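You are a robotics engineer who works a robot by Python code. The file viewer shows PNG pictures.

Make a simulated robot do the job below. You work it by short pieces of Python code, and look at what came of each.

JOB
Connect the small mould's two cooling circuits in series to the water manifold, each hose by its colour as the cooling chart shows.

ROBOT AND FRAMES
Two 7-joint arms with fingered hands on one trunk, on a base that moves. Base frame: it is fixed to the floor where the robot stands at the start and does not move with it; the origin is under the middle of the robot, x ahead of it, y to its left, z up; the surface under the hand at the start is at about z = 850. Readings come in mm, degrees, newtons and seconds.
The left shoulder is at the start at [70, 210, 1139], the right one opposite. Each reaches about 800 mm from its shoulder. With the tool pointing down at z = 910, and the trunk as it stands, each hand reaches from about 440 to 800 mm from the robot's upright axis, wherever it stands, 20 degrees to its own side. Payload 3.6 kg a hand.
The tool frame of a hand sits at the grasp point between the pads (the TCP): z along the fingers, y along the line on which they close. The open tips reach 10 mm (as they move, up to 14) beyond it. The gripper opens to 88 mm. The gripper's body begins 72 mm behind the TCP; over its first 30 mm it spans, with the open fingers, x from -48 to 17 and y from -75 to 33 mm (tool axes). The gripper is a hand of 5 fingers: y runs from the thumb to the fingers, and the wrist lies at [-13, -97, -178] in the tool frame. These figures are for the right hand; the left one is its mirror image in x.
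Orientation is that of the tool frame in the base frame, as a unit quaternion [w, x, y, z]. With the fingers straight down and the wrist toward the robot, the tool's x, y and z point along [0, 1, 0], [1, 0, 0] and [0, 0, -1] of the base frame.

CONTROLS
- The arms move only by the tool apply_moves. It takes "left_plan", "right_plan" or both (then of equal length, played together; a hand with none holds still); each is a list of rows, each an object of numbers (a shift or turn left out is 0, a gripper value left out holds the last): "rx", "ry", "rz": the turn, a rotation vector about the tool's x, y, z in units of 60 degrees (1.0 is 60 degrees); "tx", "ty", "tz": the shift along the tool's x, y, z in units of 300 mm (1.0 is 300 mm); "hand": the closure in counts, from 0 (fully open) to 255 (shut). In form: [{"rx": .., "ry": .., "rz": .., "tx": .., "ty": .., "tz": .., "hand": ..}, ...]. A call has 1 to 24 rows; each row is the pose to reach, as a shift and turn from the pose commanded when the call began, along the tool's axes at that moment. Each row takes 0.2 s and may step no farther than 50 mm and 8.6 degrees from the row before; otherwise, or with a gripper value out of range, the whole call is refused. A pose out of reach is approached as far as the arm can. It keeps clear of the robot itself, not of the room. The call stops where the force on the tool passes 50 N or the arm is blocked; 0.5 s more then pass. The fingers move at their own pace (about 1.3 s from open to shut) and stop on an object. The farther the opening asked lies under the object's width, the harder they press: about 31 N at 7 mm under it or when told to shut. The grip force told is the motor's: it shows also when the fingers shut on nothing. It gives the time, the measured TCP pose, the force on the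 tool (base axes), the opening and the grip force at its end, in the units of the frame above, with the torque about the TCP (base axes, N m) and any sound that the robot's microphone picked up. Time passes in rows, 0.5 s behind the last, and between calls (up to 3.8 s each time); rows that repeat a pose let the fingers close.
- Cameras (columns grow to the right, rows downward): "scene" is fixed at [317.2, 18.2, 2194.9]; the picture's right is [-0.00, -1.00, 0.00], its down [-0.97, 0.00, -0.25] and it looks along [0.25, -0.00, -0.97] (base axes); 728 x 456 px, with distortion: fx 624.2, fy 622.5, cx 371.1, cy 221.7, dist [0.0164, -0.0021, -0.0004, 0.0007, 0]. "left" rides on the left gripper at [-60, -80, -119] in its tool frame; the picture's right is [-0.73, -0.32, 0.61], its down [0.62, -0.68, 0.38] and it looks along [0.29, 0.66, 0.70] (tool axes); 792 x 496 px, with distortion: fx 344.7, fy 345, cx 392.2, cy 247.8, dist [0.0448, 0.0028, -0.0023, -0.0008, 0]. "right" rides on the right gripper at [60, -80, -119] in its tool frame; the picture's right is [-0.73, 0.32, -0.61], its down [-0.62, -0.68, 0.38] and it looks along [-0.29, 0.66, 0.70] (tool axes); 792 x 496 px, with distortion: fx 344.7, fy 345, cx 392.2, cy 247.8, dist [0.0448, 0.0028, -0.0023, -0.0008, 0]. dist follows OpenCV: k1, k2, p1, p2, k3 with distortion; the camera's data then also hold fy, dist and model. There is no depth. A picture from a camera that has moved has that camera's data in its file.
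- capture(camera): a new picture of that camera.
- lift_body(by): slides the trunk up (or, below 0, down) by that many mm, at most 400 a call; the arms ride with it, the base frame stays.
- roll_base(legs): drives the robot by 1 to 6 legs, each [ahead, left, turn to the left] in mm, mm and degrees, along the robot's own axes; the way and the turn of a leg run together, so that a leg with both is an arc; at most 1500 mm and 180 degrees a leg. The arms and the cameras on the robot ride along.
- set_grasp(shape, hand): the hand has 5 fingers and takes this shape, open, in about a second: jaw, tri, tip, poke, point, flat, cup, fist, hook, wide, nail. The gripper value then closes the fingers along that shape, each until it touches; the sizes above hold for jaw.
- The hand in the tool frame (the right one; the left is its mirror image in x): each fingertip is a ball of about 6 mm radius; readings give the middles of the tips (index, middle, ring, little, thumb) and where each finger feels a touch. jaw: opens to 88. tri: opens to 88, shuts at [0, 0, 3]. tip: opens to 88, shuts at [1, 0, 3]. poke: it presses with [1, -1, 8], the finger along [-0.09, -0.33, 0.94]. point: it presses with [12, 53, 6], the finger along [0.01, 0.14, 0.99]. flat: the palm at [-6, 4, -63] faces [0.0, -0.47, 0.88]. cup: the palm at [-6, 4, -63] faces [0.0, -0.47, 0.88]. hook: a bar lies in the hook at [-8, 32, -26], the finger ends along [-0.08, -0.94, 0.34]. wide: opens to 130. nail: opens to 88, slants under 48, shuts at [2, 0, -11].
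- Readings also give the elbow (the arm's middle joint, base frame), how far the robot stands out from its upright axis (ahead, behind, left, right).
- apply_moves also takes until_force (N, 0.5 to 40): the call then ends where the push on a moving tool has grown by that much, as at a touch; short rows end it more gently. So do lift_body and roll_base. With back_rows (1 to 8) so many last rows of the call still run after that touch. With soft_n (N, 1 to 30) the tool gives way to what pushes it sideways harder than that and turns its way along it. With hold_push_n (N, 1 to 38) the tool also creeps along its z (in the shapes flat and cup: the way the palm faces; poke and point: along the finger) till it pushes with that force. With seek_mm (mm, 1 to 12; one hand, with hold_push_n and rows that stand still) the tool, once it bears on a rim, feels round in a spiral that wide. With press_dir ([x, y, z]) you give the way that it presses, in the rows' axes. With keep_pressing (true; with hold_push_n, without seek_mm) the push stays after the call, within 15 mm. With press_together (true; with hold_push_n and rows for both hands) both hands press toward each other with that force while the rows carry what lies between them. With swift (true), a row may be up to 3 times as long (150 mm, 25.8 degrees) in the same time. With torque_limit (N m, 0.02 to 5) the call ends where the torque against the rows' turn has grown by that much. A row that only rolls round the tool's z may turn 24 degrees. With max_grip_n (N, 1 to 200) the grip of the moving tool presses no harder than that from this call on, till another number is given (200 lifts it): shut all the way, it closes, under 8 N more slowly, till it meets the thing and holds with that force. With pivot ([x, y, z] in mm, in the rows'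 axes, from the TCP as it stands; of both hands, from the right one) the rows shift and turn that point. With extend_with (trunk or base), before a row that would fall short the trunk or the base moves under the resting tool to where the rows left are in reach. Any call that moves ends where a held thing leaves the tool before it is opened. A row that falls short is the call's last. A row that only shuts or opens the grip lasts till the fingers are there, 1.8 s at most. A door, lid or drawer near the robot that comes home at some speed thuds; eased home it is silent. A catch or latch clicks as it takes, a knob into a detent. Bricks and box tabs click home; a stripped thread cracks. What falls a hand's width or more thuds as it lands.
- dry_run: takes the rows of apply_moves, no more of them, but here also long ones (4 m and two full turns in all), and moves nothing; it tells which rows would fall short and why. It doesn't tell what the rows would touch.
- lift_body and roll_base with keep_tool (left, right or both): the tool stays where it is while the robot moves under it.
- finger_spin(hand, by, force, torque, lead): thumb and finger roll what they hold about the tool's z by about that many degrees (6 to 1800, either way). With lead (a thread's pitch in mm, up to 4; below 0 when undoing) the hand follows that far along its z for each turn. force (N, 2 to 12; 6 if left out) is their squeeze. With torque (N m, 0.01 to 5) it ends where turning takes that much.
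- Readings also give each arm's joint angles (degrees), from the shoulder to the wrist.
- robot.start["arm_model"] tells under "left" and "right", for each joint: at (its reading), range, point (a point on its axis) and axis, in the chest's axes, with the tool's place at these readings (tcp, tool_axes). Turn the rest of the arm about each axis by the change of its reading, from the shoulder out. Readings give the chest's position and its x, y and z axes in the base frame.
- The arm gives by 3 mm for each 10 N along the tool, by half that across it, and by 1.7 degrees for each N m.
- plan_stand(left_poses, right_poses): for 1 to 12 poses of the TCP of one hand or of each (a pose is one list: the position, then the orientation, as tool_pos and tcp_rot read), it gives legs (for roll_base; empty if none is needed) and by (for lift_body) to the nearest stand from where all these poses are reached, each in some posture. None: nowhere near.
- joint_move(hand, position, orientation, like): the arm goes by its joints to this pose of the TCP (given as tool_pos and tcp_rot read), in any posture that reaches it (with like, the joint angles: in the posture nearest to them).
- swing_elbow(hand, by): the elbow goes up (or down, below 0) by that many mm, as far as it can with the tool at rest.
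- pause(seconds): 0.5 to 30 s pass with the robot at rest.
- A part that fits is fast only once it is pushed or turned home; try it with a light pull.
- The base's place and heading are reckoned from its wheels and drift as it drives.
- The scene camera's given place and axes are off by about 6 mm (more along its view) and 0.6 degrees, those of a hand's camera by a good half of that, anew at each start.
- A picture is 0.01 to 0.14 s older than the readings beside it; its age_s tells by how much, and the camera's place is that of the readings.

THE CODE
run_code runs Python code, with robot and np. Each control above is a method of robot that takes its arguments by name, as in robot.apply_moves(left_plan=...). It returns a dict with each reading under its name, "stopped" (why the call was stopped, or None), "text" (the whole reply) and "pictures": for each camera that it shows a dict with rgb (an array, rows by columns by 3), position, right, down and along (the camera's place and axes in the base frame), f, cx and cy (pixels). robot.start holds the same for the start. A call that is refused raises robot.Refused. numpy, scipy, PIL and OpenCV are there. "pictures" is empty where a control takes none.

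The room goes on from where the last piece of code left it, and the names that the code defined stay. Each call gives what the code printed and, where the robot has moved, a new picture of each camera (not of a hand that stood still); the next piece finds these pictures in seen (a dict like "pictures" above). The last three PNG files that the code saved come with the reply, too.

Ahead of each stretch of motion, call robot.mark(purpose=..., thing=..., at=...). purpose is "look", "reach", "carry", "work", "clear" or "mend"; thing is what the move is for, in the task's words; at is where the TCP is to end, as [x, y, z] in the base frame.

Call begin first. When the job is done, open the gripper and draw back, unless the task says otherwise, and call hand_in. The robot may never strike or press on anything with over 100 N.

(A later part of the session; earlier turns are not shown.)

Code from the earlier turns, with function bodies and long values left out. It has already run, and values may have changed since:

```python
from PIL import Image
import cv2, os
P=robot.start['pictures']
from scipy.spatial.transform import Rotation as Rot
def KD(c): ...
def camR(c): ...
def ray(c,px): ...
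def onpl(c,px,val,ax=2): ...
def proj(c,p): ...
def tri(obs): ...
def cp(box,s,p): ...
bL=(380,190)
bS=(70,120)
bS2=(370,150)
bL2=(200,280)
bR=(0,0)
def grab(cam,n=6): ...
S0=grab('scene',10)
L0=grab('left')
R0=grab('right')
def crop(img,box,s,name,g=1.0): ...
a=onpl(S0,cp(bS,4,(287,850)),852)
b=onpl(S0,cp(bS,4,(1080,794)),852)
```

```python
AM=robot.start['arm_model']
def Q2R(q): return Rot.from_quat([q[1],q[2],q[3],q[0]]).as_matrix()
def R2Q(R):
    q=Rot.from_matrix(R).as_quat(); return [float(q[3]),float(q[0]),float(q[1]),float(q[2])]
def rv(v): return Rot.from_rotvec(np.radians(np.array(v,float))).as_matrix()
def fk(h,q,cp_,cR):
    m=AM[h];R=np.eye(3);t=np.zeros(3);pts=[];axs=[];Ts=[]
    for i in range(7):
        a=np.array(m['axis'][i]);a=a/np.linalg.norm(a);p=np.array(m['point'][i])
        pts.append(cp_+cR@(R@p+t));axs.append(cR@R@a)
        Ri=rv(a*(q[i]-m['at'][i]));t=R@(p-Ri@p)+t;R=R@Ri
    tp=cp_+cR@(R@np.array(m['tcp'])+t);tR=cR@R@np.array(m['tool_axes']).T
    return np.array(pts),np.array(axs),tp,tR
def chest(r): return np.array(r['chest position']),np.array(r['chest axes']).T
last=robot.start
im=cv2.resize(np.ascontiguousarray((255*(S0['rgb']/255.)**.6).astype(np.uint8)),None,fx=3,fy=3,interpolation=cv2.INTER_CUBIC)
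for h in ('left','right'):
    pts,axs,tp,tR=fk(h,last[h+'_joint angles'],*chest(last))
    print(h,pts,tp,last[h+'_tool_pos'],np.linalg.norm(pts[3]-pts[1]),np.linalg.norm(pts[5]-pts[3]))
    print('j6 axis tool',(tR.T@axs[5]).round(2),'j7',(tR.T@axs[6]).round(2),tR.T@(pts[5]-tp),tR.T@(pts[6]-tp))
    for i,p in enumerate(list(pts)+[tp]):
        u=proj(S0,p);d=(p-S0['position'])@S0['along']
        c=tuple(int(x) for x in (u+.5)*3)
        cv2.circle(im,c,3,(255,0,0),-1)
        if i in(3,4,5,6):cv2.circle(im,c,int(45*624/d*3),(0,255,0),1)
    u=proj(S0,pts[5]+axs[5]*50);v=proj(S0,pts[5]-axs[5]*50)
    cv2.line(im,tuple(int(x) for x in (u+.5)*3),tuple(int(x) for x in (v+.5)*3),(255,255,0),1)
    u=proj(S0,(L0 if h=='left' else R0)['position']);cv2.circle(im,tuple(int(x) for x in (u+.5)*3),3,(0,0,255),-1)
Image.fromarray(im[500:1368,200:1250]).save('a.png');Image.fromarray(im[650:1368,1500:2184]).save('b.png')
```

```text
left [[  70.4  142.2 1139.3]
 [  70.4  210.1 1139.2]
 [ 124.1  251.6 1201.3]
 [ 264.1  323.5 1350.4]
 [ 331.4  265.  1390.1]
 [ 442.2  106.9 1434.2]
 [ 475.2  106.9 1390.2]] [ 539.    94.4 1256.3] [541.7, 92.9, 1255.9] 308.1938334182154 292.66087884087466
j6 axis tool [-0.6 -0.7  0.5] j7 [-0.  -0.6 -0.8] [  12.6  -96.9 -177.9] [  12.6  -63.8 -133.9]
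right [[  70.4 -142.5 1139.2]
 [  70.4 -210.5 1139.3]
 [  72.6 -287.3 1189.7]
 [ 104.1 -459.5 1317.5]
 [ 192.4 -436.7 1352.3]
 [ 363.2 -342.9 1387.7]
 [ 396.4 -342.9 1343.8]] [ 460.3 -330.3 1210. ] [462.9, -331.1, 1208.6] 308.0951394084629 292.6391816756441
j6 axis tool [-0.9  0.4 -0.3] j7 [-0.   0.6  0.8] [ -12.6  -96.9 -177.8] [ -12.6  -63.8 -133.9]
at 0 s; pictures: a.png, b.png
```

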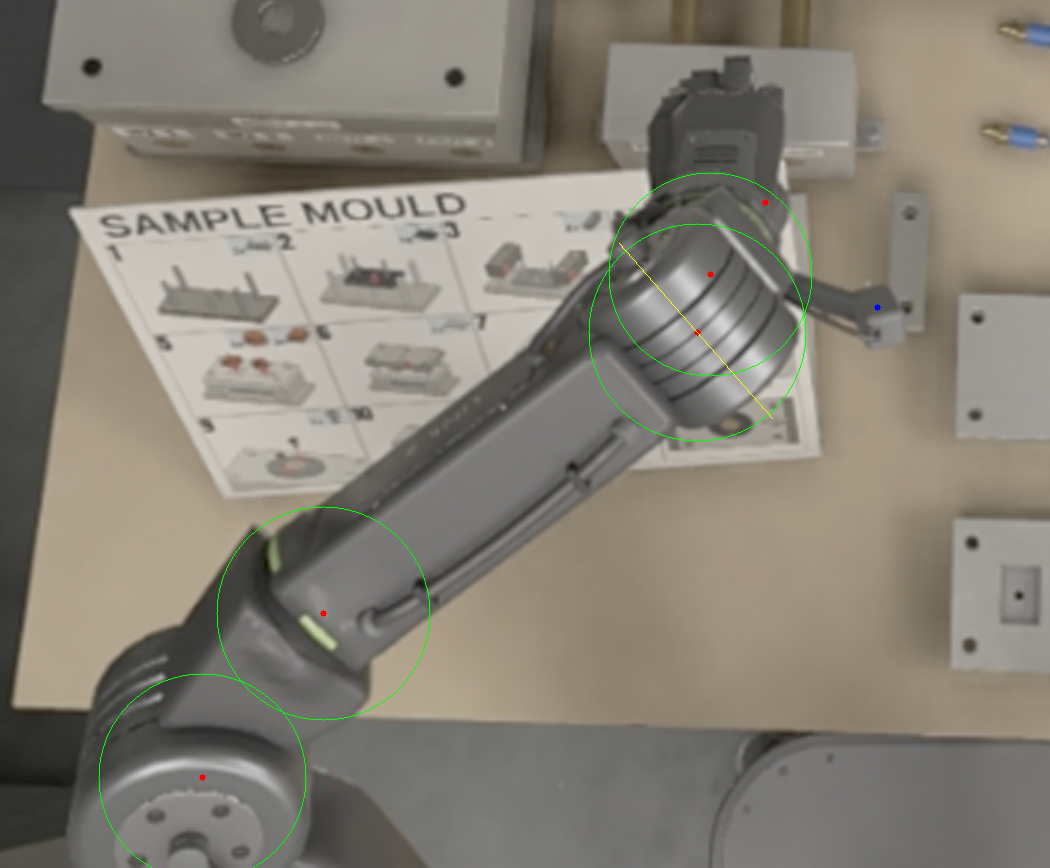

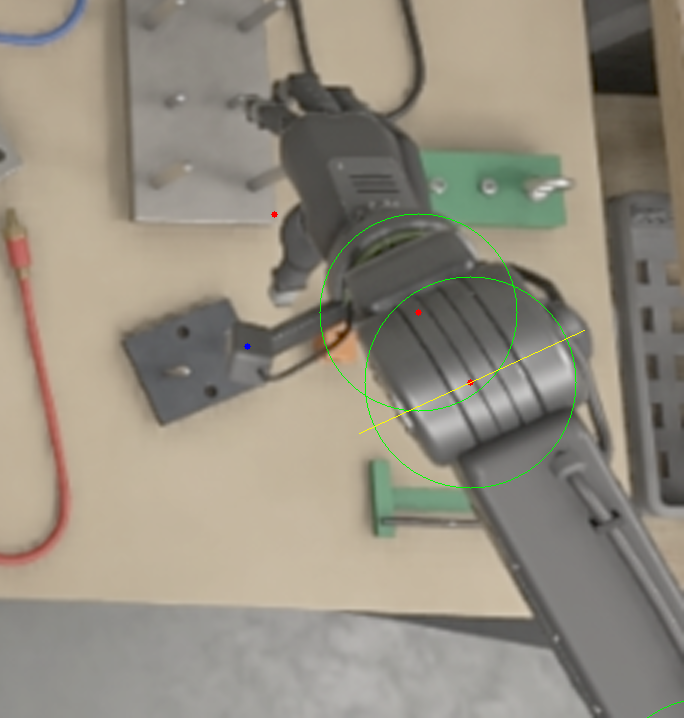

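```python
from scipy.spatial.transform import Slerp
from scipy.optimize import least_squares
X,Y,Z=np.eye(3)
RD=np.array([[0,1,0],[1,0,0],[0,0,-1.]]).T
CAMT={}
for h,c in (('left',L0),('right',R0)):
    Rt=Q2R(last[h+'_tcp_rot']);pt=np.array(last[h+'_tool_pos'])
    CAMT[h]=(Rt.T@(c['position']-pt),Rt.T@camR(c))
def simcam(h,p,R):
    c=dict(L0 if h=='left' else R0);c['position']=np.array(p)+R@CAMT[h][0];M=R@CAMT[h][1]
    c['right'],c['down'],c['along']=M.T;return c
def pose(h,r=None):
    r=r or last;return np.array(r[h+'_tool_pos'],float),Q2R(r[h+'_tcp_rot'])
def ik(h,p,R,q0,cp_,cR,w=0.02):
    lo,hi=np.array(AM[h]['range']).T
    def f(q):
        _,_,tp,tR=fk(h,q,cp_,cR)
        return np.r_[tp-p,np.degrees(Rot.from_matrix(tR@R.T).as_rotvec())*3,w*(q-q0)]
    s=least_squares(f,np.clip(q0,lo+1,hi-1),bounds=(lo+.5,hi-.5));return s.x,np.linalg.norm(s.fun[:6])
def path(p0,R0_,wps,mm=40,dg=7.5,ease=True):
    # smooth dense path through waypoints, resampled to rows
    ps=[np.array(p0,float)]+[np.array(w[0],float) for w in wps];Rs=[R0_]+[w[1] for w in wps]
    P_=[ps[0]];RR=[Rs[0]]
    for i in range(len(wps)):
        sl=Slerp([0,1],Rot.from_matrix([Rs[i],Rs[i+1]]))
        for t in np.linspace(0,1,41)[1:]: P_.append(ps[i]*(1-t)+ps[i+1]*t);RR.append(sl(t).as_matrix())
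    P_=np.array(P_);Ro=Rot.from_matrix(RR)
    ds=np.maximum(np.linalg.norm(np.diff(P_,axis=0),axis=1)/mm,np.degrees((Ro[1:]*Ro[:-1].inv()).magnitude())/dg)+1e-7
    s=np.r_[0,np.cumsum(ds)];L=s[-1]
    n=max(1,int(np.ceil(L+(1 if ease and L>2 else 0))))
    w=np.ones(n)
    if ease and L>2: w[0]=w[-1]=.5
    u=np.cumsum(w)/w.sum()*L;sl=Slerp(s,Ro)
    return [(np.array([np.interp(x,s,P_[:,k]) for k in range(3)]),sl(min(x,L)).as_matrix()) for x in u]
def torows(p0,R0_,poses,hand=None):
    rows=[]
    for i,(p,R) in enumerate(poses):
        t=R0_.T@(p-p0)/300;r=np.degrees(Rot.from_matrix(R0_.T@R).as_rotvec())/60
        d=dict(tx=t[0],ty=t[1],tz=t[2],rx=r[0],ry=r[1],rz=r[2]);d={k:float(v) for k,v in d.items()}
        if hand is not None: d['hand']=int(hand[i] if hasattr(hand,'__len__') else hand)
        rows.append(d)
    return rows
CMD={h:pose(h) for h in('left','right')}
def show(r,hs=('left','right')):
    print('t',r['time'],'stopped:',r['stopped'],'base',r['robot x, y, heading'],'chest',r['chest position'])
    for h in hs: print(' ',h,r[h+'_tool_pos'],'F',r[h+'_contact_force'],'T',r[h+'_wrist_torque'],'w',r[h+'_width'],'g',r[h+'_grip_force'],'q',r[h+'_joint angles'],'el',r[h+'_elbow'])
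    for l in r['text'].split('\n'):
        if not any(l.startswith(k) for k in ('time','left_tool','left_tcp','left_cont','left_wr','left_wi','left_gr','left_sh','left_fingertips','left_jo','left_el','right_tool','right_tcp','right_cont','right_wr','right_wi','right_gr','right_sh','right_fingertips','right_jo','right_el','trunk','robot x','stands','chest')): print('  |',l)
def sync():
    for h in CMD: CMD[h]=pose(h)
def play(plans,hands={},quiet=False,**kw):
    global last
    n=max(len(v) for v in plans.values())
    plans={h:list(v)+[v[-1]]*(n-len(v)) for h,v in plans.items()}
    for i in range(0,n,24):
        a={}
        for h,v in plans.items():
            hd=hands.get(h)
            if hasattr(hd,'__len__'): hd=(list(hd)+[hd[-1]]*n)[i:i+24]
            a[h+'_plan']=torows(*CMD[h],v[i:i+24],hd)
        last=robot.apply_moves(**a,**kw)
        for h,v in plans.items():
            tgt=v[i:i+24][-1];p,R=pose(h)
            bad=last['stopped'] or 'hold_push_n' in kw or 'soft_n' in kw or np.linalg.norm(p-tgt[0])>6
            CMD[h]=(p,R) if bad else tgt
        if last['stopped']: break
    if not quiet: show(last,list(plans))
    return last
def go(h,wps,hand=None,mm=40,dg=7.5,ease=True,**kw):
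    return play({h:path(*CMD[h],wps,mm,dg,ease)},{h:hand},**kw)
def dry(h,wps):
    print(robot.dry_run(**{h+'_plan':torows(*CMD[h],wps)})['text'])
key=dict(BR=(449,85,850),TR=(600,94,1107),foot=(641,97,850),ret=(662,105,895),flow=(662,185,895),o2=(672,330,900),in1=(672,550,900),BL=(421,505,850),TL=(572,520,1107))
Rl=rv(Z*35)@rv(X*45)@RD;pl=np.array([560,-120,990.])
c=simcam('right',pl,Rl);print(c['position'],c['along'])
for k,v in key.items():print(k,proj(c,v))
dry('right',[(pl,Rl)])
q,e=ik('right',pl,Rl,np.array(last['right_joint angles']),*chest(last));print(q,e,fk('right',q,*chest(last))[0])
```

```text
[ 517.6 -199.8 1116.8] [ 0.4  0.6 -0.7]
BR [181.1 321.4]
TR [215.3 -65.4]
foot [347.6 227.3]
ret [352.8 186. ]
flow [320.2 159.3]
o2 [280.8 117.6]
in1 [233.9  80.9]
BL [102.3 161.2]
TL [ 91.2 -70.9]
right hand would fall short: row 1 (row 1: joint 1, 5 at its end (1 is at the shoulder); short by 21.0 mm and 4.0 degrees; another posture of the arm reaches the last pose; with extend_with the robot looks for a place from which the rows are in reach)
right fingertips at the last pose, as now bent (base frame): [[596.0, -87.0, 993.0], [602.0, -94.0, 982.0], [609.0, -104.0, 974.0], [619.0, -122.0, 977.0], [518.0, -148.0, 990.0]]
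[-65.5 136.9  49.5  86.7 163.5 -38.8 -18.2] 19.67310335383665 [[  70.4 -142.5 1139.2]
 [  70.4 -210.5 1139.3]
 [ 131.5 -273.4 1167.1]
 [ 295.7 -404.1 1221.1]
 [ 386.4 -376.9 1197.3]
 [ 540.7 -275.  1126.6]
 [ 552.8 -233.9 1092. ]]
at 0 s; pictures: scene
```

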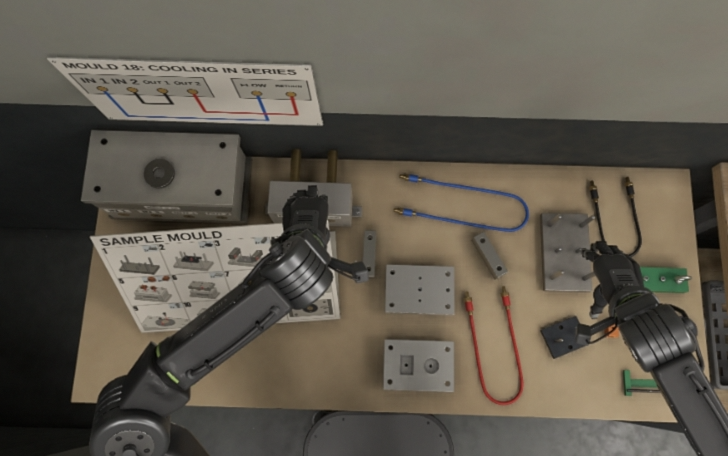

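```python
def box(c,hs,R=np.eye(3)): return (np.array(c,float),np.array(hs,float),R)
def boxd(b,pts):
    q=np.abs((pts-b[0])@b[2])-b[1];return np.linalg.norm(np.maximum(q,0),axis=1)+np.minimum(q.max(1),0)
def board(dx=0,dy=0,yaw=3.8):
    R=rv(Z*yaw)@rv(Y*30);return box(np.array([435+dx,295+dy,852])+R@np.array([0,0,148.5]),(2,211,149),R)
OBS=dict(mould=box((746,448,923),(76,150,74)),mani=box((697,145,897),(37,88,47)),table=box((525,-30,825),(265,670,25)),wall=box((960,0,1200),(100,2000,1200)),board=board())
def hspheres(h):
    s=[(-14,-5,-85,34),(-14,-35,-100,36),(-14,15,-62,28),(-14,25,-40,24),(0,-25,-45,18),(60,-80,-119,20),(30,-78,-125,14),(-13,-64,-134,40),(-13,-97,-178,50)]
    s=np.array(s,float)
    if h=='left': s[:,0]*=-1
    return s
def spheres(h,q,cp_,cR):
    pts,axs,tp,tR=fk(h,q,cp_,cR);s=hspheres(h)
    C=list(tp+s[:,:3]@tR.T);r=list(s[:,3]);nm=['hand']*5+['cam']*2+['wrist']*2
    for t in np.linspace(0.15,1,7): C.append(pts[5]+(pts[3]-pts[5])*t);r.append(42 if t<.7 else 58);nm.append('fore')
    for t in np.linspace(0.2,1,5): C.append(pts[3]+(pts[1]-pts[3])*t);r.append(58);nm.append('upper')
    return np.array(C),np.array(r),nm
def clear(h,q,cp_,cR,obs=None):
    C,r,nm=spheres(h,q,cp_,cR);out={}
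    for k,b in (obs or OBS).items():
        d=boxd(b,C)-r;i=d.argmin();out[k]=(round(float(d[i])),nm[i])
    return out
rng=np.random.default_rng(0)
def margin(h,q):
    lo,hi=np.array(AM[h]['range']).T;return np.minimum(q-lo,hi-q).min()
def iks(h,p,R,cp_,cR=np.eye(3),n=25):
    lo,hi=np.array(AM[h]['range']).T;out=[]
    for i in range(n):
        q,e=ik(h,np.array(p,float),R,rng.uniform(lo,hi),np.array(cp_,float),cR,0.01)
        if e<1.5: out.append(q)
    return out
def listiks(h,p,R,cp_,cR=np.eye(3),n=25,obs=None,top=6):
    L=sorted(iks(h,p,R,cp_,cR,n),key=lambda q:-margin(h,q))
    for q in L[:top]:
        cl=clear(h,q,np.array(cp_,float),cR,obs)
        print(q.round(0),'m',round(margin(h,q)),'el',fk(h,q,np.array(cp_,float),cR)[0][3].round(0),{k:v for k,v in cl.items() if v[0]<60})
import time;t=time.time()
for cz in(1139,1300):
    print('look',cz);listiks('right',pl,Rl,(3,0,cz))
Rb=rv(Z*3.8)@rv(Y*30)@RD;pb=np.array([435,295,852])+rv(Z*3.8)@rv(Y*30)@np.array([0,0,297-28])
print(pb,Rb)
for cz in(1300,1390):
    print('board',cz);listiks('left',pb,Rb,(3,0,cz))
    print('board back',cz);listiks('left',pb-140*X,Rb,(3,0,cz),obs=dict(b=board(-140)))
print(time.time()-t)
```

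```text
look 1139
[ 56.  37. -38.  80. 100. -76.   8.] m 5 el [ 296. -378. 1015.] {}
[ 55.  36. -35.  80.  98. -77.   9.] m 4 el [ 296. -374. 1010.] {}
[  53.   33.  -30.   80.  -86.   80. -171.] m 1 el [ 297. -364.  999.] {}
[ 53.  33. -30.  80.  94. -80.   9.] m 1 el [ 297. -364.  999.] {}
[  55.   36.  -35.   80.  -82.   77. -171.] m 1 el [ 296. -374. 1010.] {}
[  53.   33.  -30.   80.  -86.   80. -171.] m 1 el [ 297. -364.  999.] {}
look 1300
[ 57.  39. -69.  67. 122. -54. -18.] m 27 el [ 289. -383. 1171.] {}
[ 67.  41. -88.  67. 138. -47. -25.] m 26 el [ 302. -389. 1204.] {}
[ 52.  38. -60.  67. 115. -57. -15.] m 24 el [ 284. -377. 1155.] {}
[  86.   37. -124.   67.   -3.   41.  134.] m 23 el [ 329. -374. 1266.] {}
[  90.   34. -133.   67.    9.   42.  127.] m 14 el [ 337. -363. 1282.] {}
[ 43.  31. -39.  67.  98. -67. -12.] m 14 el [ 273. -353. 1118.] {}
[ 569.2  303.9 1085. ] [[-0.1  0.9 -0.5]
 [ 1.   0.1 -0. ]
 [ 0.  -0.5 -0.9]]
board 1300
[ 109.   43. -125.   73.  107.  -67.   28.] m 14 el [ 304.  403. 1361.] {'board': (2, 'hand')}
[113. -14. 134.  73.  59.  59. 140.] m 9 el [ 357.  156. 1400.] {'board': (2, 'hand')}
[108. -18. 123.  73.  70.  65. 136.] m 5 el [ 360.  137. 1376.] {'board': (2, 'hand')}
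[118.  -8. 146.  73.  44.  52. 146.] m 1 el [ 351.  184. 1424.] {'board': (2, 'hand')}
[-60. 146.  30.  74. 128. -55.  21.] m 1 el [ 312.  369. 1409.] {'board': (2, 'hand')}
[ 91.  47. -95.  73.  89. -80.  30.] m 1 el [ 299.  418. 1304.] {'board': (2, 'hand')}
board back 1300
[-39. 130.  19. 113. 106. -51.  44.] m 17 el [ 218.  442. 1442.] {'b': (2, 'hand')}
[-36. 137.  12. 113. 113. -44.  40.] m 10 el [ 226.  418. 1467.] {'b': (2, 'hand')}
[ -35.  141.    8.  113.  -62.   39. -143.] m 6 el [ 231.  401. 1482.] {'b': (2, 'hand')}
[ -35.  142.    7.  113.  -62.   39. -143.] m 5 el [ 232.  399. 1483.] {'b': (2, 'hand')}
[ 131.  -18.  144.  113. -113.  -43.  -65.] m 3 el [ 309.  132. 1478.] {'b': (2, 'hand')}
[ 103.   70. -108.  113.  -93.   78. -133.] m 3 el [ 200.  490. 1320.] {'b': (2, 'hand')}
board 1390
[  96.   42. -123.   70.  102.  -59.   29.] m 22 el [ 316.  397. 1402.] {'board': (2, 'hand')}
[  98.   41. -126.   70.  104.  -58.   28.] m 21 el [ 318.  394. 1407.] {'board': (2, 'hand')}
[  93.   43. -116.   70.  -83.   62. -151.] m 19 el [ 313.  402. 1390.] {'board': (2, 'hand')}
[ 95. -18. 120.  70.  80.  60. 134.] m 5 el [ 370.  140. 1402.] {'board': (2, 'hand')}
[ 95. -18. 119.  70.  81.  61. 134.] m 5 el [ 370.  139. 1400.] {'board': (2, 'hand')}
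[ 75. -22.  84.  70. -72. -80. -44.] m 1 el [ 356.  123. 1317.] {'board': (2, 'hand')}
board back 1390
[  96.   67. -117.  110. -101.   65. -130.] m 16 el [ 217.  482. 1393.] {'b': (2, 'hand')}
[  96.   67. -117.  110. -101.   65. -130.] m 16 el [ 217.  482. 1393.] {'b': (2, 'hand')}
[ -52.  138.   13.  110.  -79.   33. -130.] m 9 el [ 270.  412. 1511.] {'b': (2, 'hand')}
[  69.   69.  -84.  110. -107.   75. -133.] m 6 el [ 201.  486. 1343.] {'b': (2, 'hand')}
[-65. 120.  39. 110.  86. -54.  51.] m 1 el [ 234.  467. 1440.] {'b': (2, 'hand')}
[  55.   67.  -67.  110. -110.   80. -135.] m 1 el [ 195.  484. 1318.] {'b': (2, 'hand')}
25.428480625152588
at 0 s; pictures: none, as the robot has not moved
```

```python
cpn=np.array([3,0,1369.]);I3=np.eye(3)
pl=np.array([555,-125,1000.])
q1,e=ik('right',pl,Rl,np.array([57,39,-80,60,122,-50,-18.]),cpn,I3);print(q1,e)
q0=np.array(last['right_joint angles'])
for t in np.linspace(0,1,9):
    q=q0+(q1-q0)*t;pts,_,tp,_=fk('right',q,cpn,I3);print(tp,pts[3],{k:v for k,v in clear('right',q,cpn,I3).items() if v[0]<150})
```

```text
[ 54.1  35.8 -72.8  58.3 128.5 -52.1 -29. ] 0.005066421599819772
[ 460.2 -329.1 1441.2] [ 103.7 -458.3 1548. ] {}
[ 463.9 -400.  1406.3] [  88.3 -490.1 1495.2] {}
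[ 469.7 -444.9 1346.7] [  86.2 -509.8 1436.3] {}
[ 481.8 -456.3 1271.9] [  98.3 -516.1 1376.6] {}
[ 500.6 -432.2 1193.8] [ 123.6 -509.  1321.5] {}
[ 522.1 -376.5 1123.2] [ 159.7 -489.  1275.8] {}
[ 540.5 -298.5 1066.8] [ 202.5 -457.2 1242.9] {}
[ 551.7 -210.5 1026.4] [ 247.6 -415.7 1224.7] {}
[ 555. -125. 1000.] [ 290.2 -366.6 1221.6] {'table': (144, 'hand')}
at 0 s; pictures: none, as the robot has not moved
```

```python
robot.mark(purpose='look',thing='ports of the mould and manifold behind the standing board',at=[555,-125,1000])
last=robot.lift_body(by=230);show(last)
last=robot.joint_move(hand='right',position=[float(x) for x in pl],orientation=R2Q(Rl),like=[float(x) for x in q1]);show(last);sync();CMD['right']=(pl,Rl)
R1=grab('right');S1=grab('scene',10);L1=grab('left')
crop(R1['rgb'],(60,0,460,340),4,'a.png',.7)
```

```text
t 3.4 stopped: None base [0.2, 2.5, 0.1] chest [3.4, -2.1, 1367.2]
  left [541.6, 91.8, 1485.0] F [-0.2, 0.0, 0.4] T [-0.01, 0.01, 0.01] w 87.8 g 0.0 q [139.1, 26.6, -105.9, 82.8, 102.2, -81.3, 53.7] el [264.4, 322.0, 1578.7]
  right [462.2, -330.5, 1438.5] F [0.0, -1.5, -1.1] T [-0.01, 0.02, 0.01] w 87.5 g 0.0 q [-2.4, 123.4, 27.4, 105.8, 111.4, -68.1, 30.5] el [104.7, -459.9, 1543.4]
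t 7.0 stopped: None base [0.2, 2.5, 0.1] chest [3.9, -0.2, 1370.3]
  left [541.5, 92.3, 1485.3] F [-0.3, -0.6, 0.8] T [0.0, -0.01, 0.02] w 87.8 g 0.0 q [139.1, 26.9, -106.0, 83.7, 102.0, -81.0, 54.3] el [264.5, 322.1, 1582.1]
  right [554.3, -124.5, 1000.1] F [-0.5, 0.5, -0.1] T [0.02, 0.0, -0.02] w 88.0 g 0.1 q [53.1, 36.4, -71.0, 60.2, 126.0, -51.6, -27.1] el [288.0, -366.5, 1218.9]
at 7 s; pictures: scene, right, left, a.png
```

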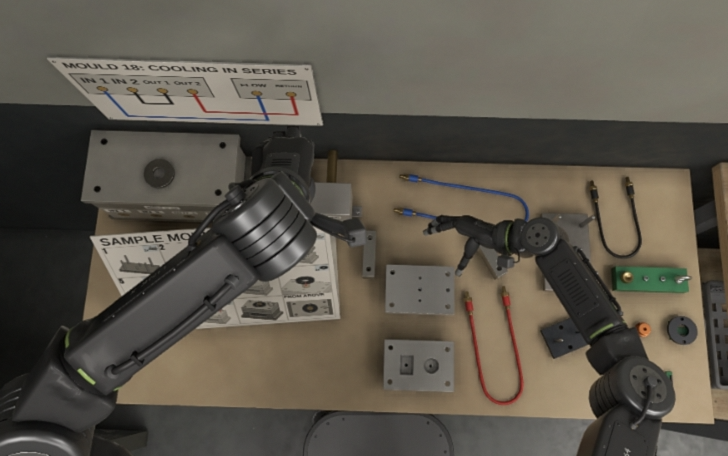

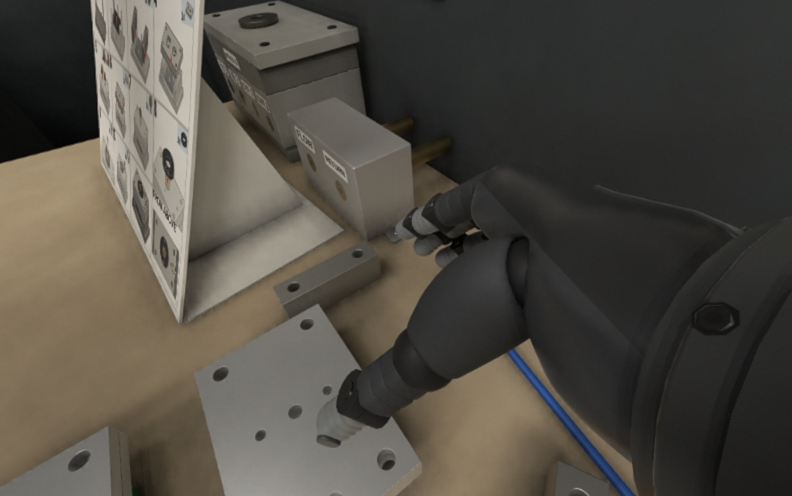

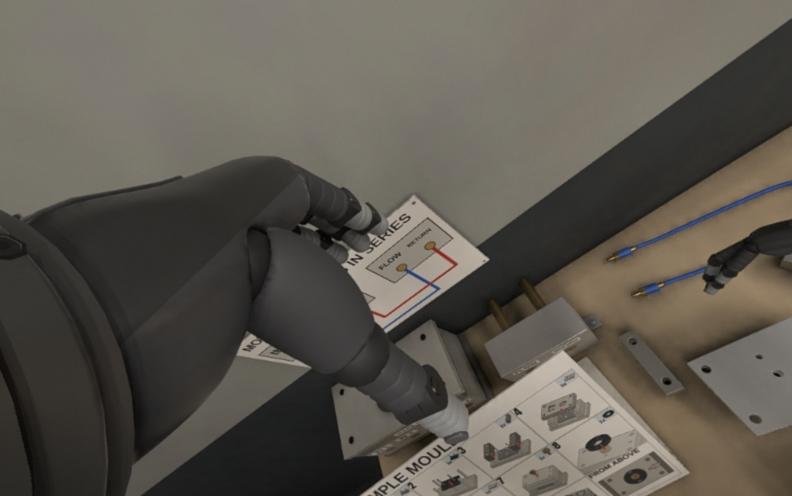

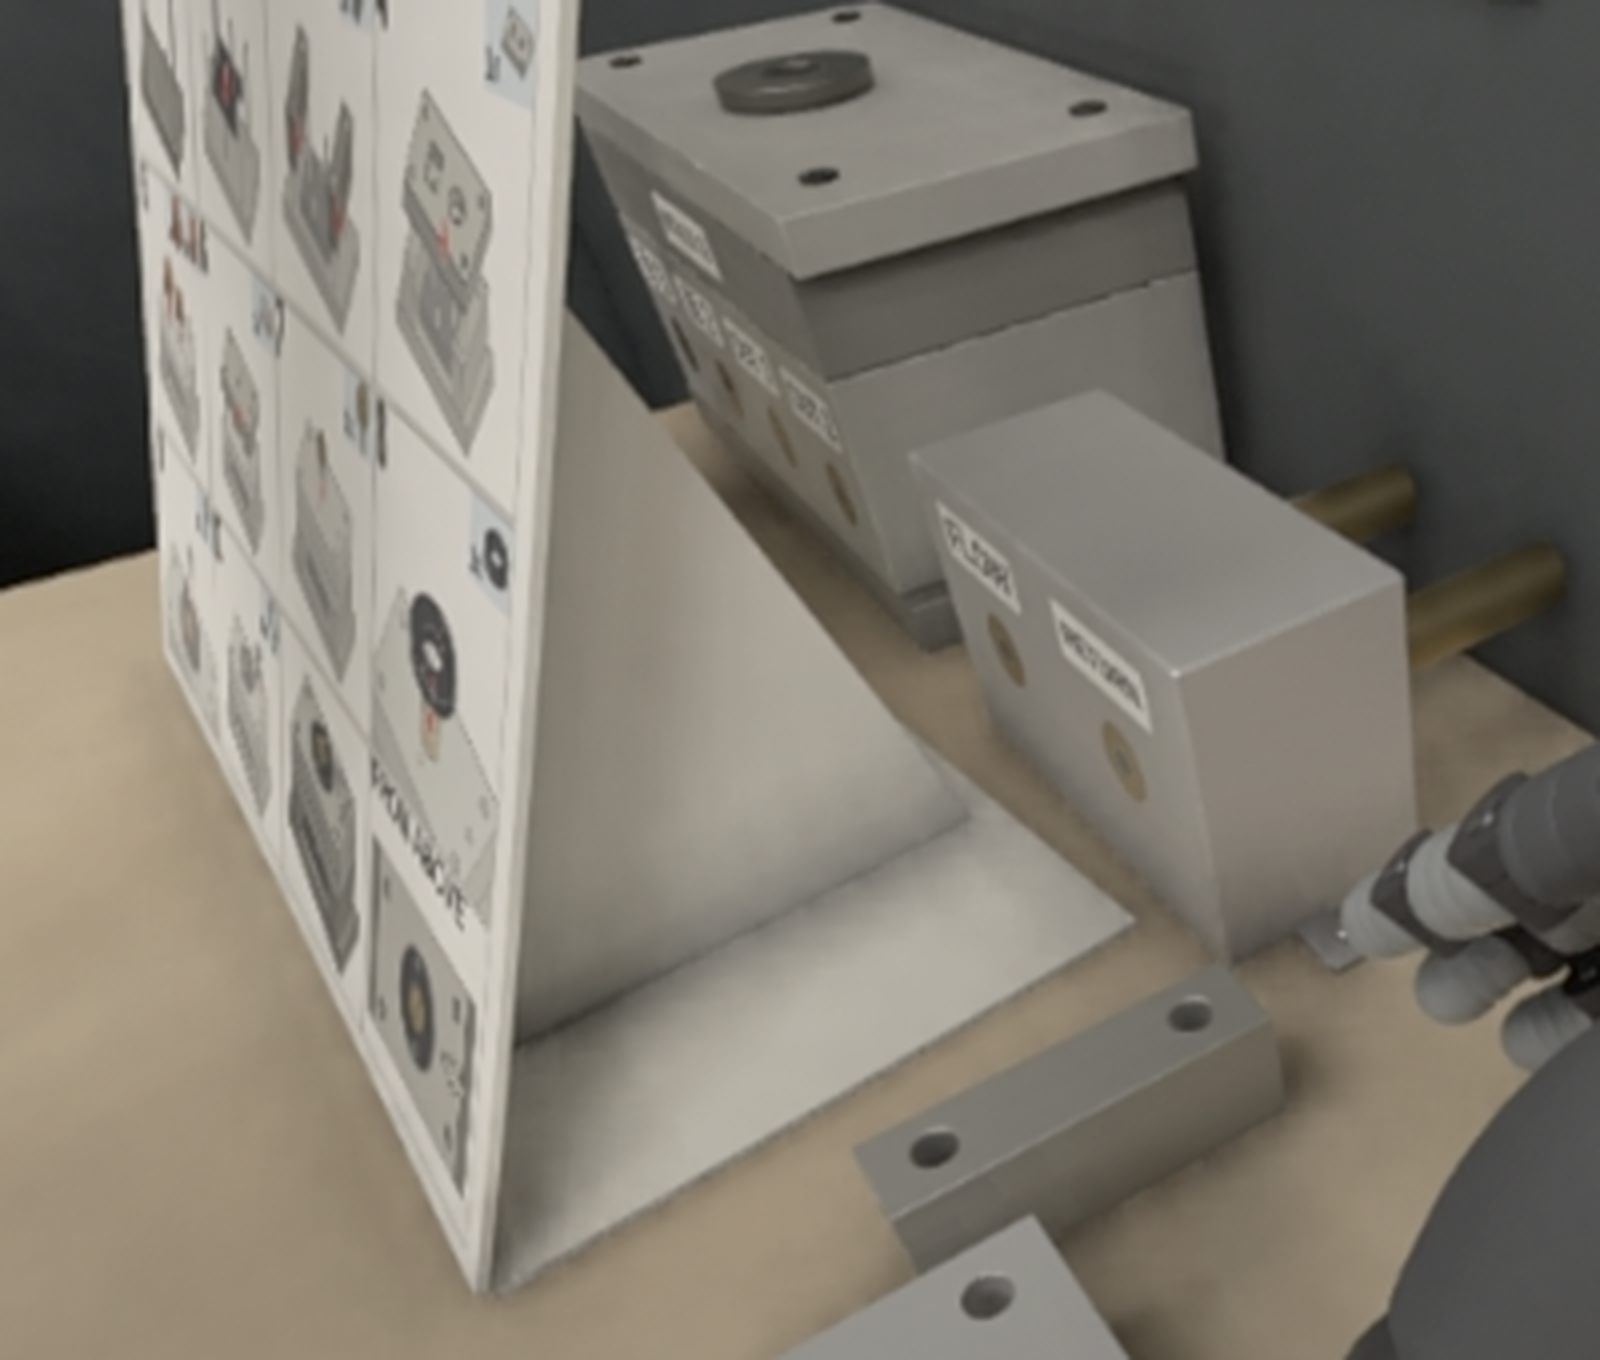

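```python
b1=(60,0)
r=lambda p:(R1,cp(b1,4,p))
print('rib foot',onpl(*r((968,818)),852),'rib front',onpl(*r((515,1047)),852),'foot corner',onpl(*r((1135,920)),852),'front corner',onpl(*r((490,1295)),851),'front left',onpl(*r((167,655)),851))
yy=onpl(*r((968,818)),852)[1]
print('rib upper',onpl(*r((567,305)),yy,1))
print('TR',tri([(L0,cp(bL,4,(414,438))),(S0,cp(bS,4,(1034,402))),(L1,(563.5,350))]))
bs=(80,185)
for n,a,b in (('IN1',(686,343),(352,237)),('IN2',(730,389),(612,245)),('OUT1',(781,437),(872,252)),('OUT2',(843,495),(1136,260))):
    print(n,tri([r(a),(S0,cp(bs,8,b))]))
print('RET',tri([r((1125,762)),(L0,cp(bL,4,(582,513))),(S0,cp(bS,4,(1044,402)))]))
print('man top FR',tri([r((1175,673)),(L0,cp(bL,4,(652,393))),(S0,cp(bS,4,(1130,376)))]))
print('man top BR',tri([r((1403,572)),(L0,cp(bL,4,(536,237))),(S0,cp(bS,4,(1125,256)))]))
print('man top BL',tri([r((1100,390)),(L0,cp(bL,4,(153,505))),(S0,cp(bS,4,(799,244)))]))
print('man top FL',tri([r((910,455)),(S0,cp(bS,4,(791,370)))]))
print('man bot FR',tri([r((1226,962)),(L0,cp(bL,4,(733,475))),(S0,cp(bS,4,(1126,424)))]))
print('FLOW',onpl(*r((1007,650)),661,0),'RET',onpl(*r((1125,762)),660,0))
print('mould top FR',tri([r((780,218)),(S0,cp(bs,8,(1222,157)))]))
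print('mould hole FR',tri([r((818,176)),(S0,cp(bS,4,(593,289)))]))
print('mould hole BR',tri([r((1087,108)),(S0,cp(bS,4,(610,100)))]))
print('mould hole FL',tri([r((625,62)),(S0,cp(bS,4,(109,275))),(L0,cp(bL2,4,(203,649)))]))
print('pipe end',tri([r((1555,565)),(S0,cp(bS,4,(1050,125)))]))
print('spacer hole',tri([r((1190,1016)),(L0,cp(bL,4,(900,460))),(S0,cp(bS,4,(1200,470)))]))
print('table front',[onpl(S1,p,850) for p in((73,402),(200,406),(340,410))])
crop(R1['rgb'],(195,30,335,170),9,'a.png',.7)
crop(S1['rgb'],(0,280,420,456),3,'b.png',.5)
```

```text
rib foot [618.4 180.9 852. ] rib front [470.4 170.3 852. ] foot corner [634.7  98.2 852. ] front corner [444.5  85.2 851. ] front left [415.4 510.2 851. ]
rib upper [ 569.   180.9 1023.9]
TR (array([ 595.9,   89.7, 1115.5]), [1.3, 4.5, 4.3])
IN1 (array([665.6, 547.7, 900.7]), [2.1, 2.1])
IN2 (array([662.8, 478.5, 899.5]), [2.7, 2.7])
OUT1 (array([660.3, 408.8, 899.9]), [2.9, 2.9])
OUT2 (array([658.2, 338.2, 899.2]), [2.7, 2.7])
RET (array([648.5, 101.9, 903.1]), [3.8, 2.6, 4.1])
man top FR (array([647.7,  56. , 953.4]), [4.9, 1.7, 5.2])
man top BR (array([715. ,  56.2, 952.5]), [3.2, 4.4, 4.2])
man top BL (array([723.3, 227.1, 949.1]), [4.0, 4.6, 4.1])
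man top FL (array([655.2, 232.2, 948.4]), [3.0, 3.0])
man bot FR (array([647.6,  58.7, 857.4]), [4.5, 3.4, 4.5])
FLOW [661.  219.9 880.8] RET [660.  138.1 876.9]
mould top FR (array([ 656.9,  293. , 1002.9]), [2.9, 2.9])
mould hole FR (array([ 682.1,  322.8, 1004.1]), [3.1, 3.1])
mould hole BR (array([ 783. ,  320.2, 1004.4]), [2.8, 2.8])
mould hole FL (array([ 691.9,  561.8, 1003. ]), [4.4, 2.3, 4.2])
pipe end (array([810.4, 103. , 900.3]), [1.0, 1.0])
spacer hole (array([613.8,  17. , 889.9]), [3.5, 3.8, 5.0])
table front [array([279.2, 633.5, 850. ]), array([269.7, 371.6, 850. ]), array([260.5,  82.6, 850. ])]
at 7 s; pictures: a.png, b.png
```

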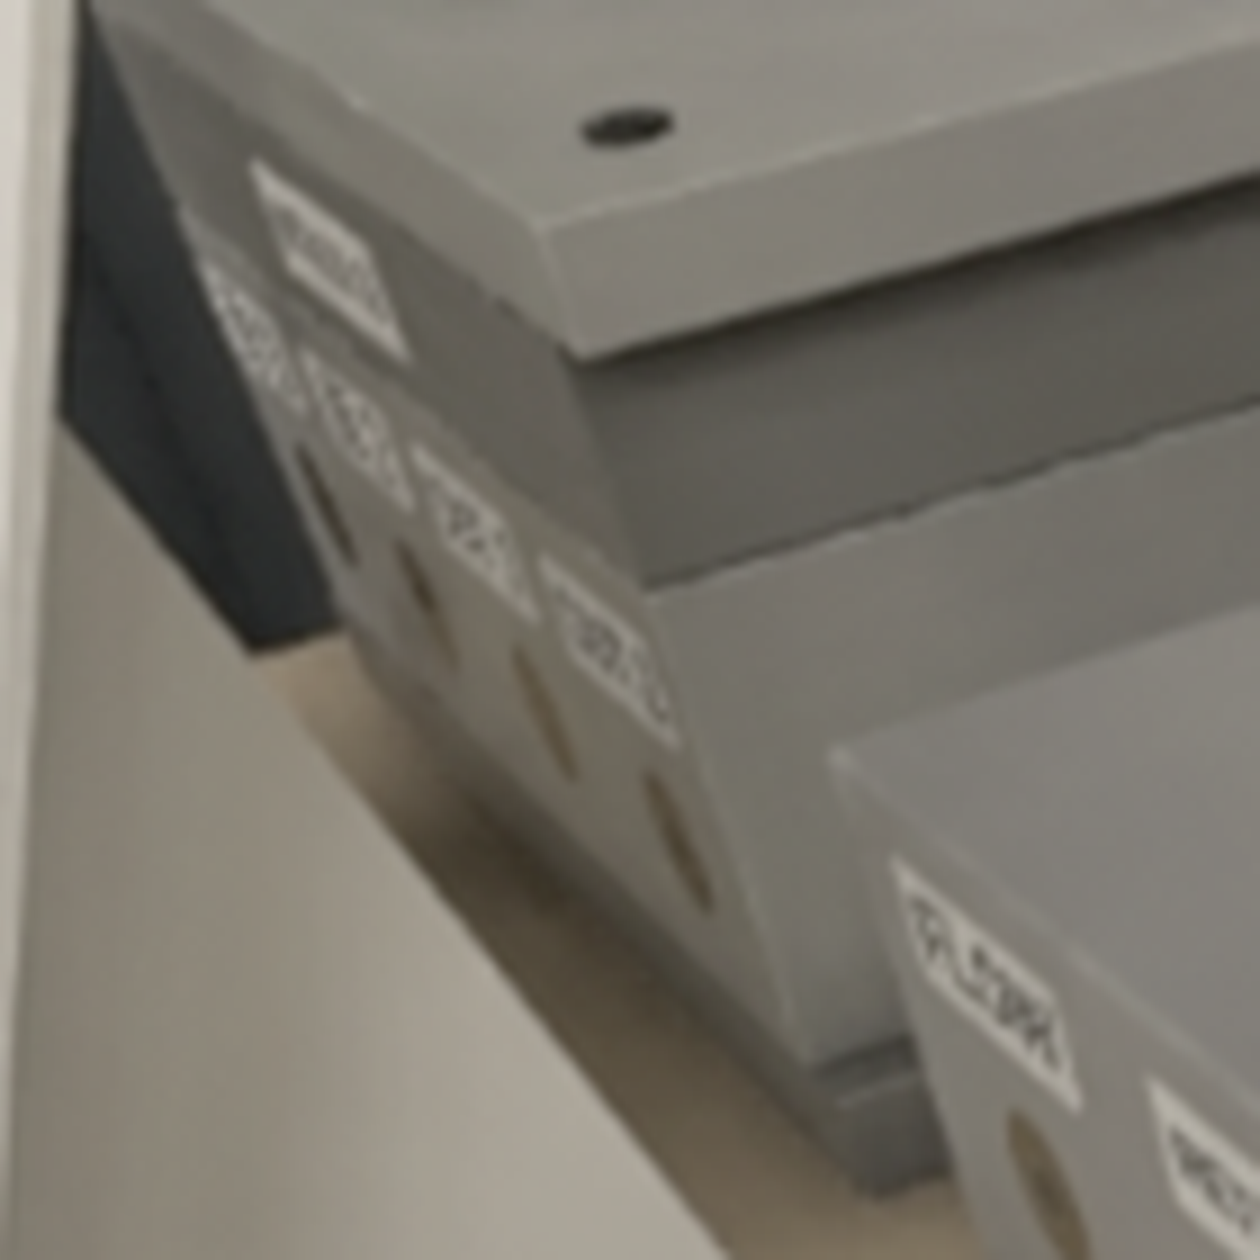

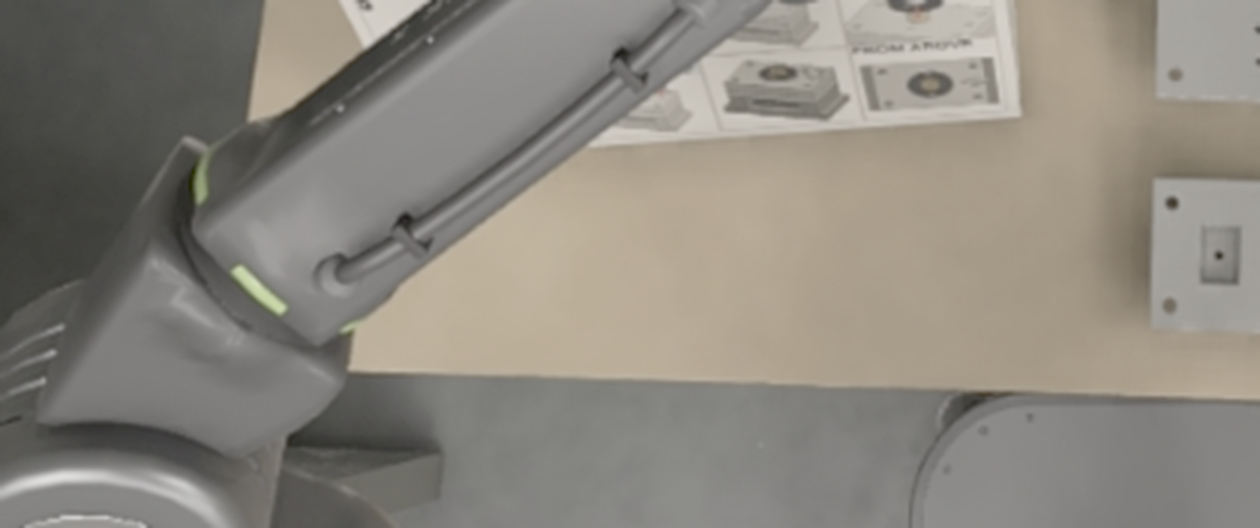

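```python
Rb=rv(Z*3.9)@rv(Y*30)@RD
ptop=np.array([583.5,303,1111.]);pb=ptop+Rb[:,2]*30
ph=pb-Rb[:,2]*75
dry('left',[(ph,Rb),(pb,Rb),(pb-150*X,Rb)])
robot.mark(purpose='reach',thing='card stand that blocks the ports',at=[float(x) for x in pb])
go('left',[(ph,Rb)],hand=70)
L2=grab('left');R2=grab('right');S2=grab('scene')
crop(L2['rgb'],(250,100,792,496),3,'a.png',.7)
```

```text
every row is in reach
left fingertips at the last pose, as now bent (base frame): [[459.0, 301.0, 1059.0], [459.0, 315.0, 1058.0], [459.0, 329.0, 1060.0], [465.0, 343.0, 1075.0], [374.0, 300.0, 1109.0]]
t 10.9 stopped: None base [0.2, 2.5, 0.1] chest [4.3, 0.3, 1367.2]
  left [606.1, 304.9, 1150.2] F [0.0, 0.4, -0.1] T [-0.02, 0.0, -0.01] w 61.9 g 0.1 q [104.2, 37.3, -122.5, 60.5, 109.4, -68.9, 21.8] el [321.1, 375.0, 1417.4]
  | left joints allow a turn about the tool's z of: [40.0, -50.0]
at 11 s; pictures: scene, left, a.png
```

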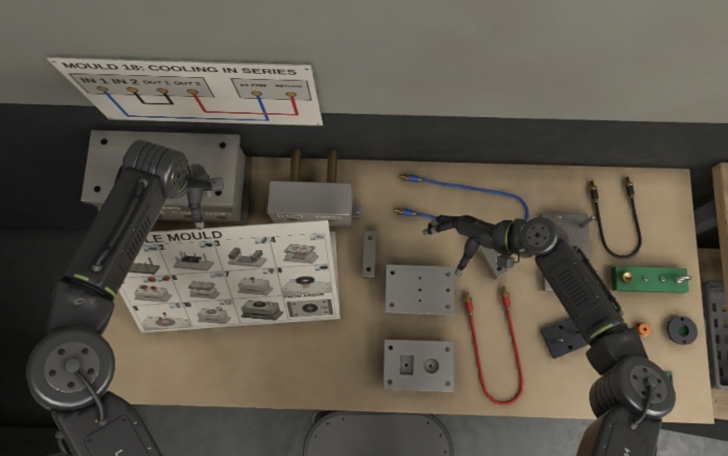

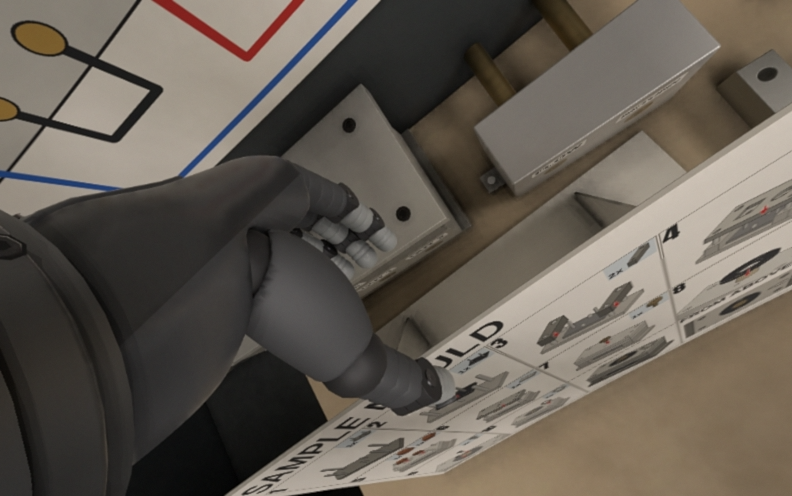

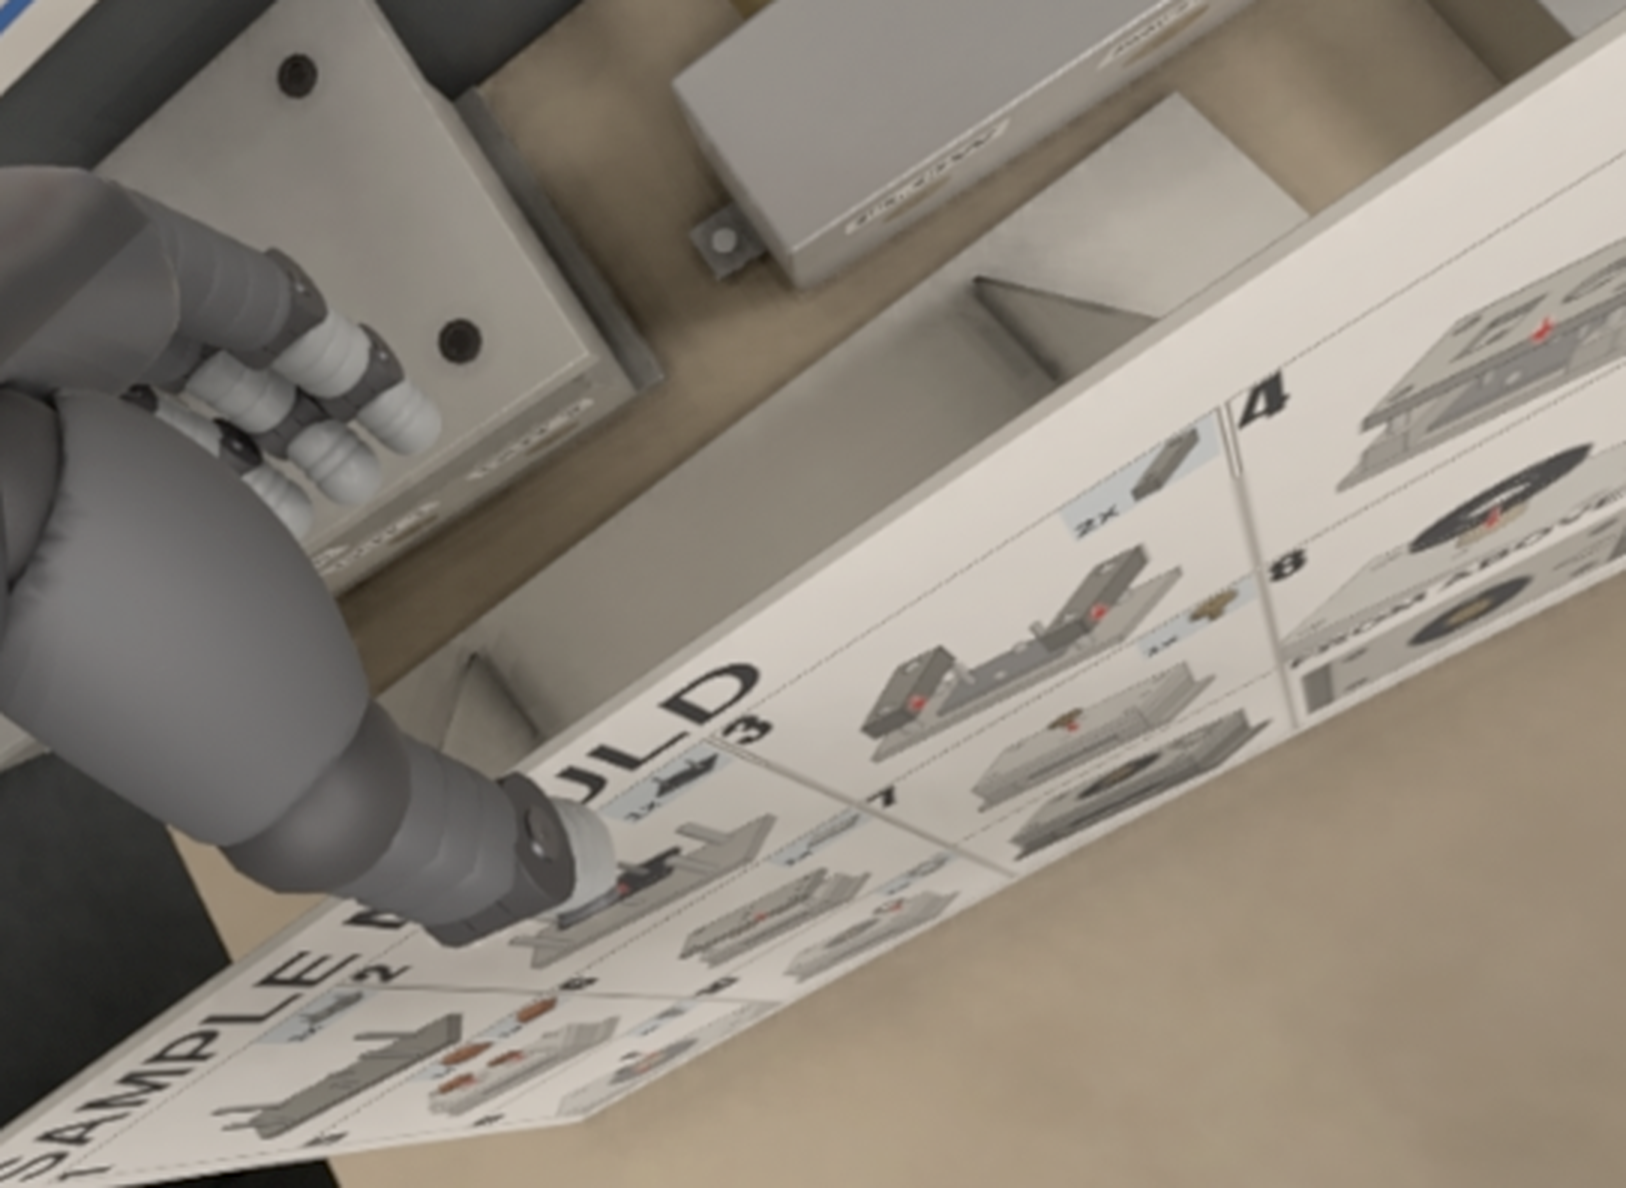

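```python
b2=(250,100)
l=lambda p:(L2,cp(b2,3,p))
for p in ((1600,40),(1000,430),(600,725),(100,1090)):
    print([onpl(*l(p),z) for z in (1107,1114)])
print('ribs',onpl(*l((977,280)),852),onpl(*l((473,653)),852),'foot',onpl(*l((1175,93)),852),'front left',onpl(*l((585,1120)),851))
print('man top FL',tri([(R1,cp(b1,4,(910,455))),l((793,252))]),'mould FR',tri([(R1,cp(b1,4,(780,218))),l((591,352))]))
print('hole FR',tri([(R1,cp(b1,4,(818,176))),l((460,341))]),'hole BR',tri([(R1,cp(b1,4,(1087,108))),l((297,75))]))
print('foot',tri([(R1,cp(b1,4,(1135,920))),l((1175,93))]),'rib',tri([(R1,cp(b1,4,(968,818))),l((977,280))]),'FL',tri([(R1,cp(b1,4,(167,655))),l((585,1120))]))
print('FLOW',tri([(R1,cp(b1,4,(1007,650))),l((915,200))]),'RET',tri([(R1,cp(b1,4,(1125,762))),l((1165,40))]))
```

```text
[array([ 590.3,  143.9, 1107. ]), array([ 590.6,  147.7, 1114. ])]
[array([ 586.6,  226.1, 1107. ]), array([ 587. ,  226.8, 1114. ])]
[array([ 578.7,  309.1, 1107. ]), array([ 579.5,  306.8, 1114. ])]
[array([ 567.5,  452.1, 1107. ]), array([ 568.7,  444.5, 1114. ])]
ribs [619.4 173.1 852. ] [604.8 426.7 852. ] foot [635.8  89.8 852. ] front left [414.4 497.5 851. ]
man top FL (array([651.5, 224.5, 951.2]), [1.8, 1.8]) mould FR (array([ 653.7,  285.7, 1004.3]), [1.7, 1.7])
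hole FR (array([ 678.9,  315.3, 1005.7]), [2.3, 2.3]) hole BR (array([ 777.9,  311.4, 1006.9]), [2.4, 2.4])
foot (array([633.9,  92.2, 857.4]), [1.6, 1.6]) rib (array([617.9, 174.2, 856.7]), [1.3, 1.3]) FL (array([417.4, 493.8, 857.4]), [0.3, 0.3])
FLOW (array([649.3, 181.3, 903. ]), [1.6, 1.6]) RET (array([645.7, 101.4, 903.6]), [1.3, 1.3])
at 11 s; pictures: none, as the robot has not moved
```

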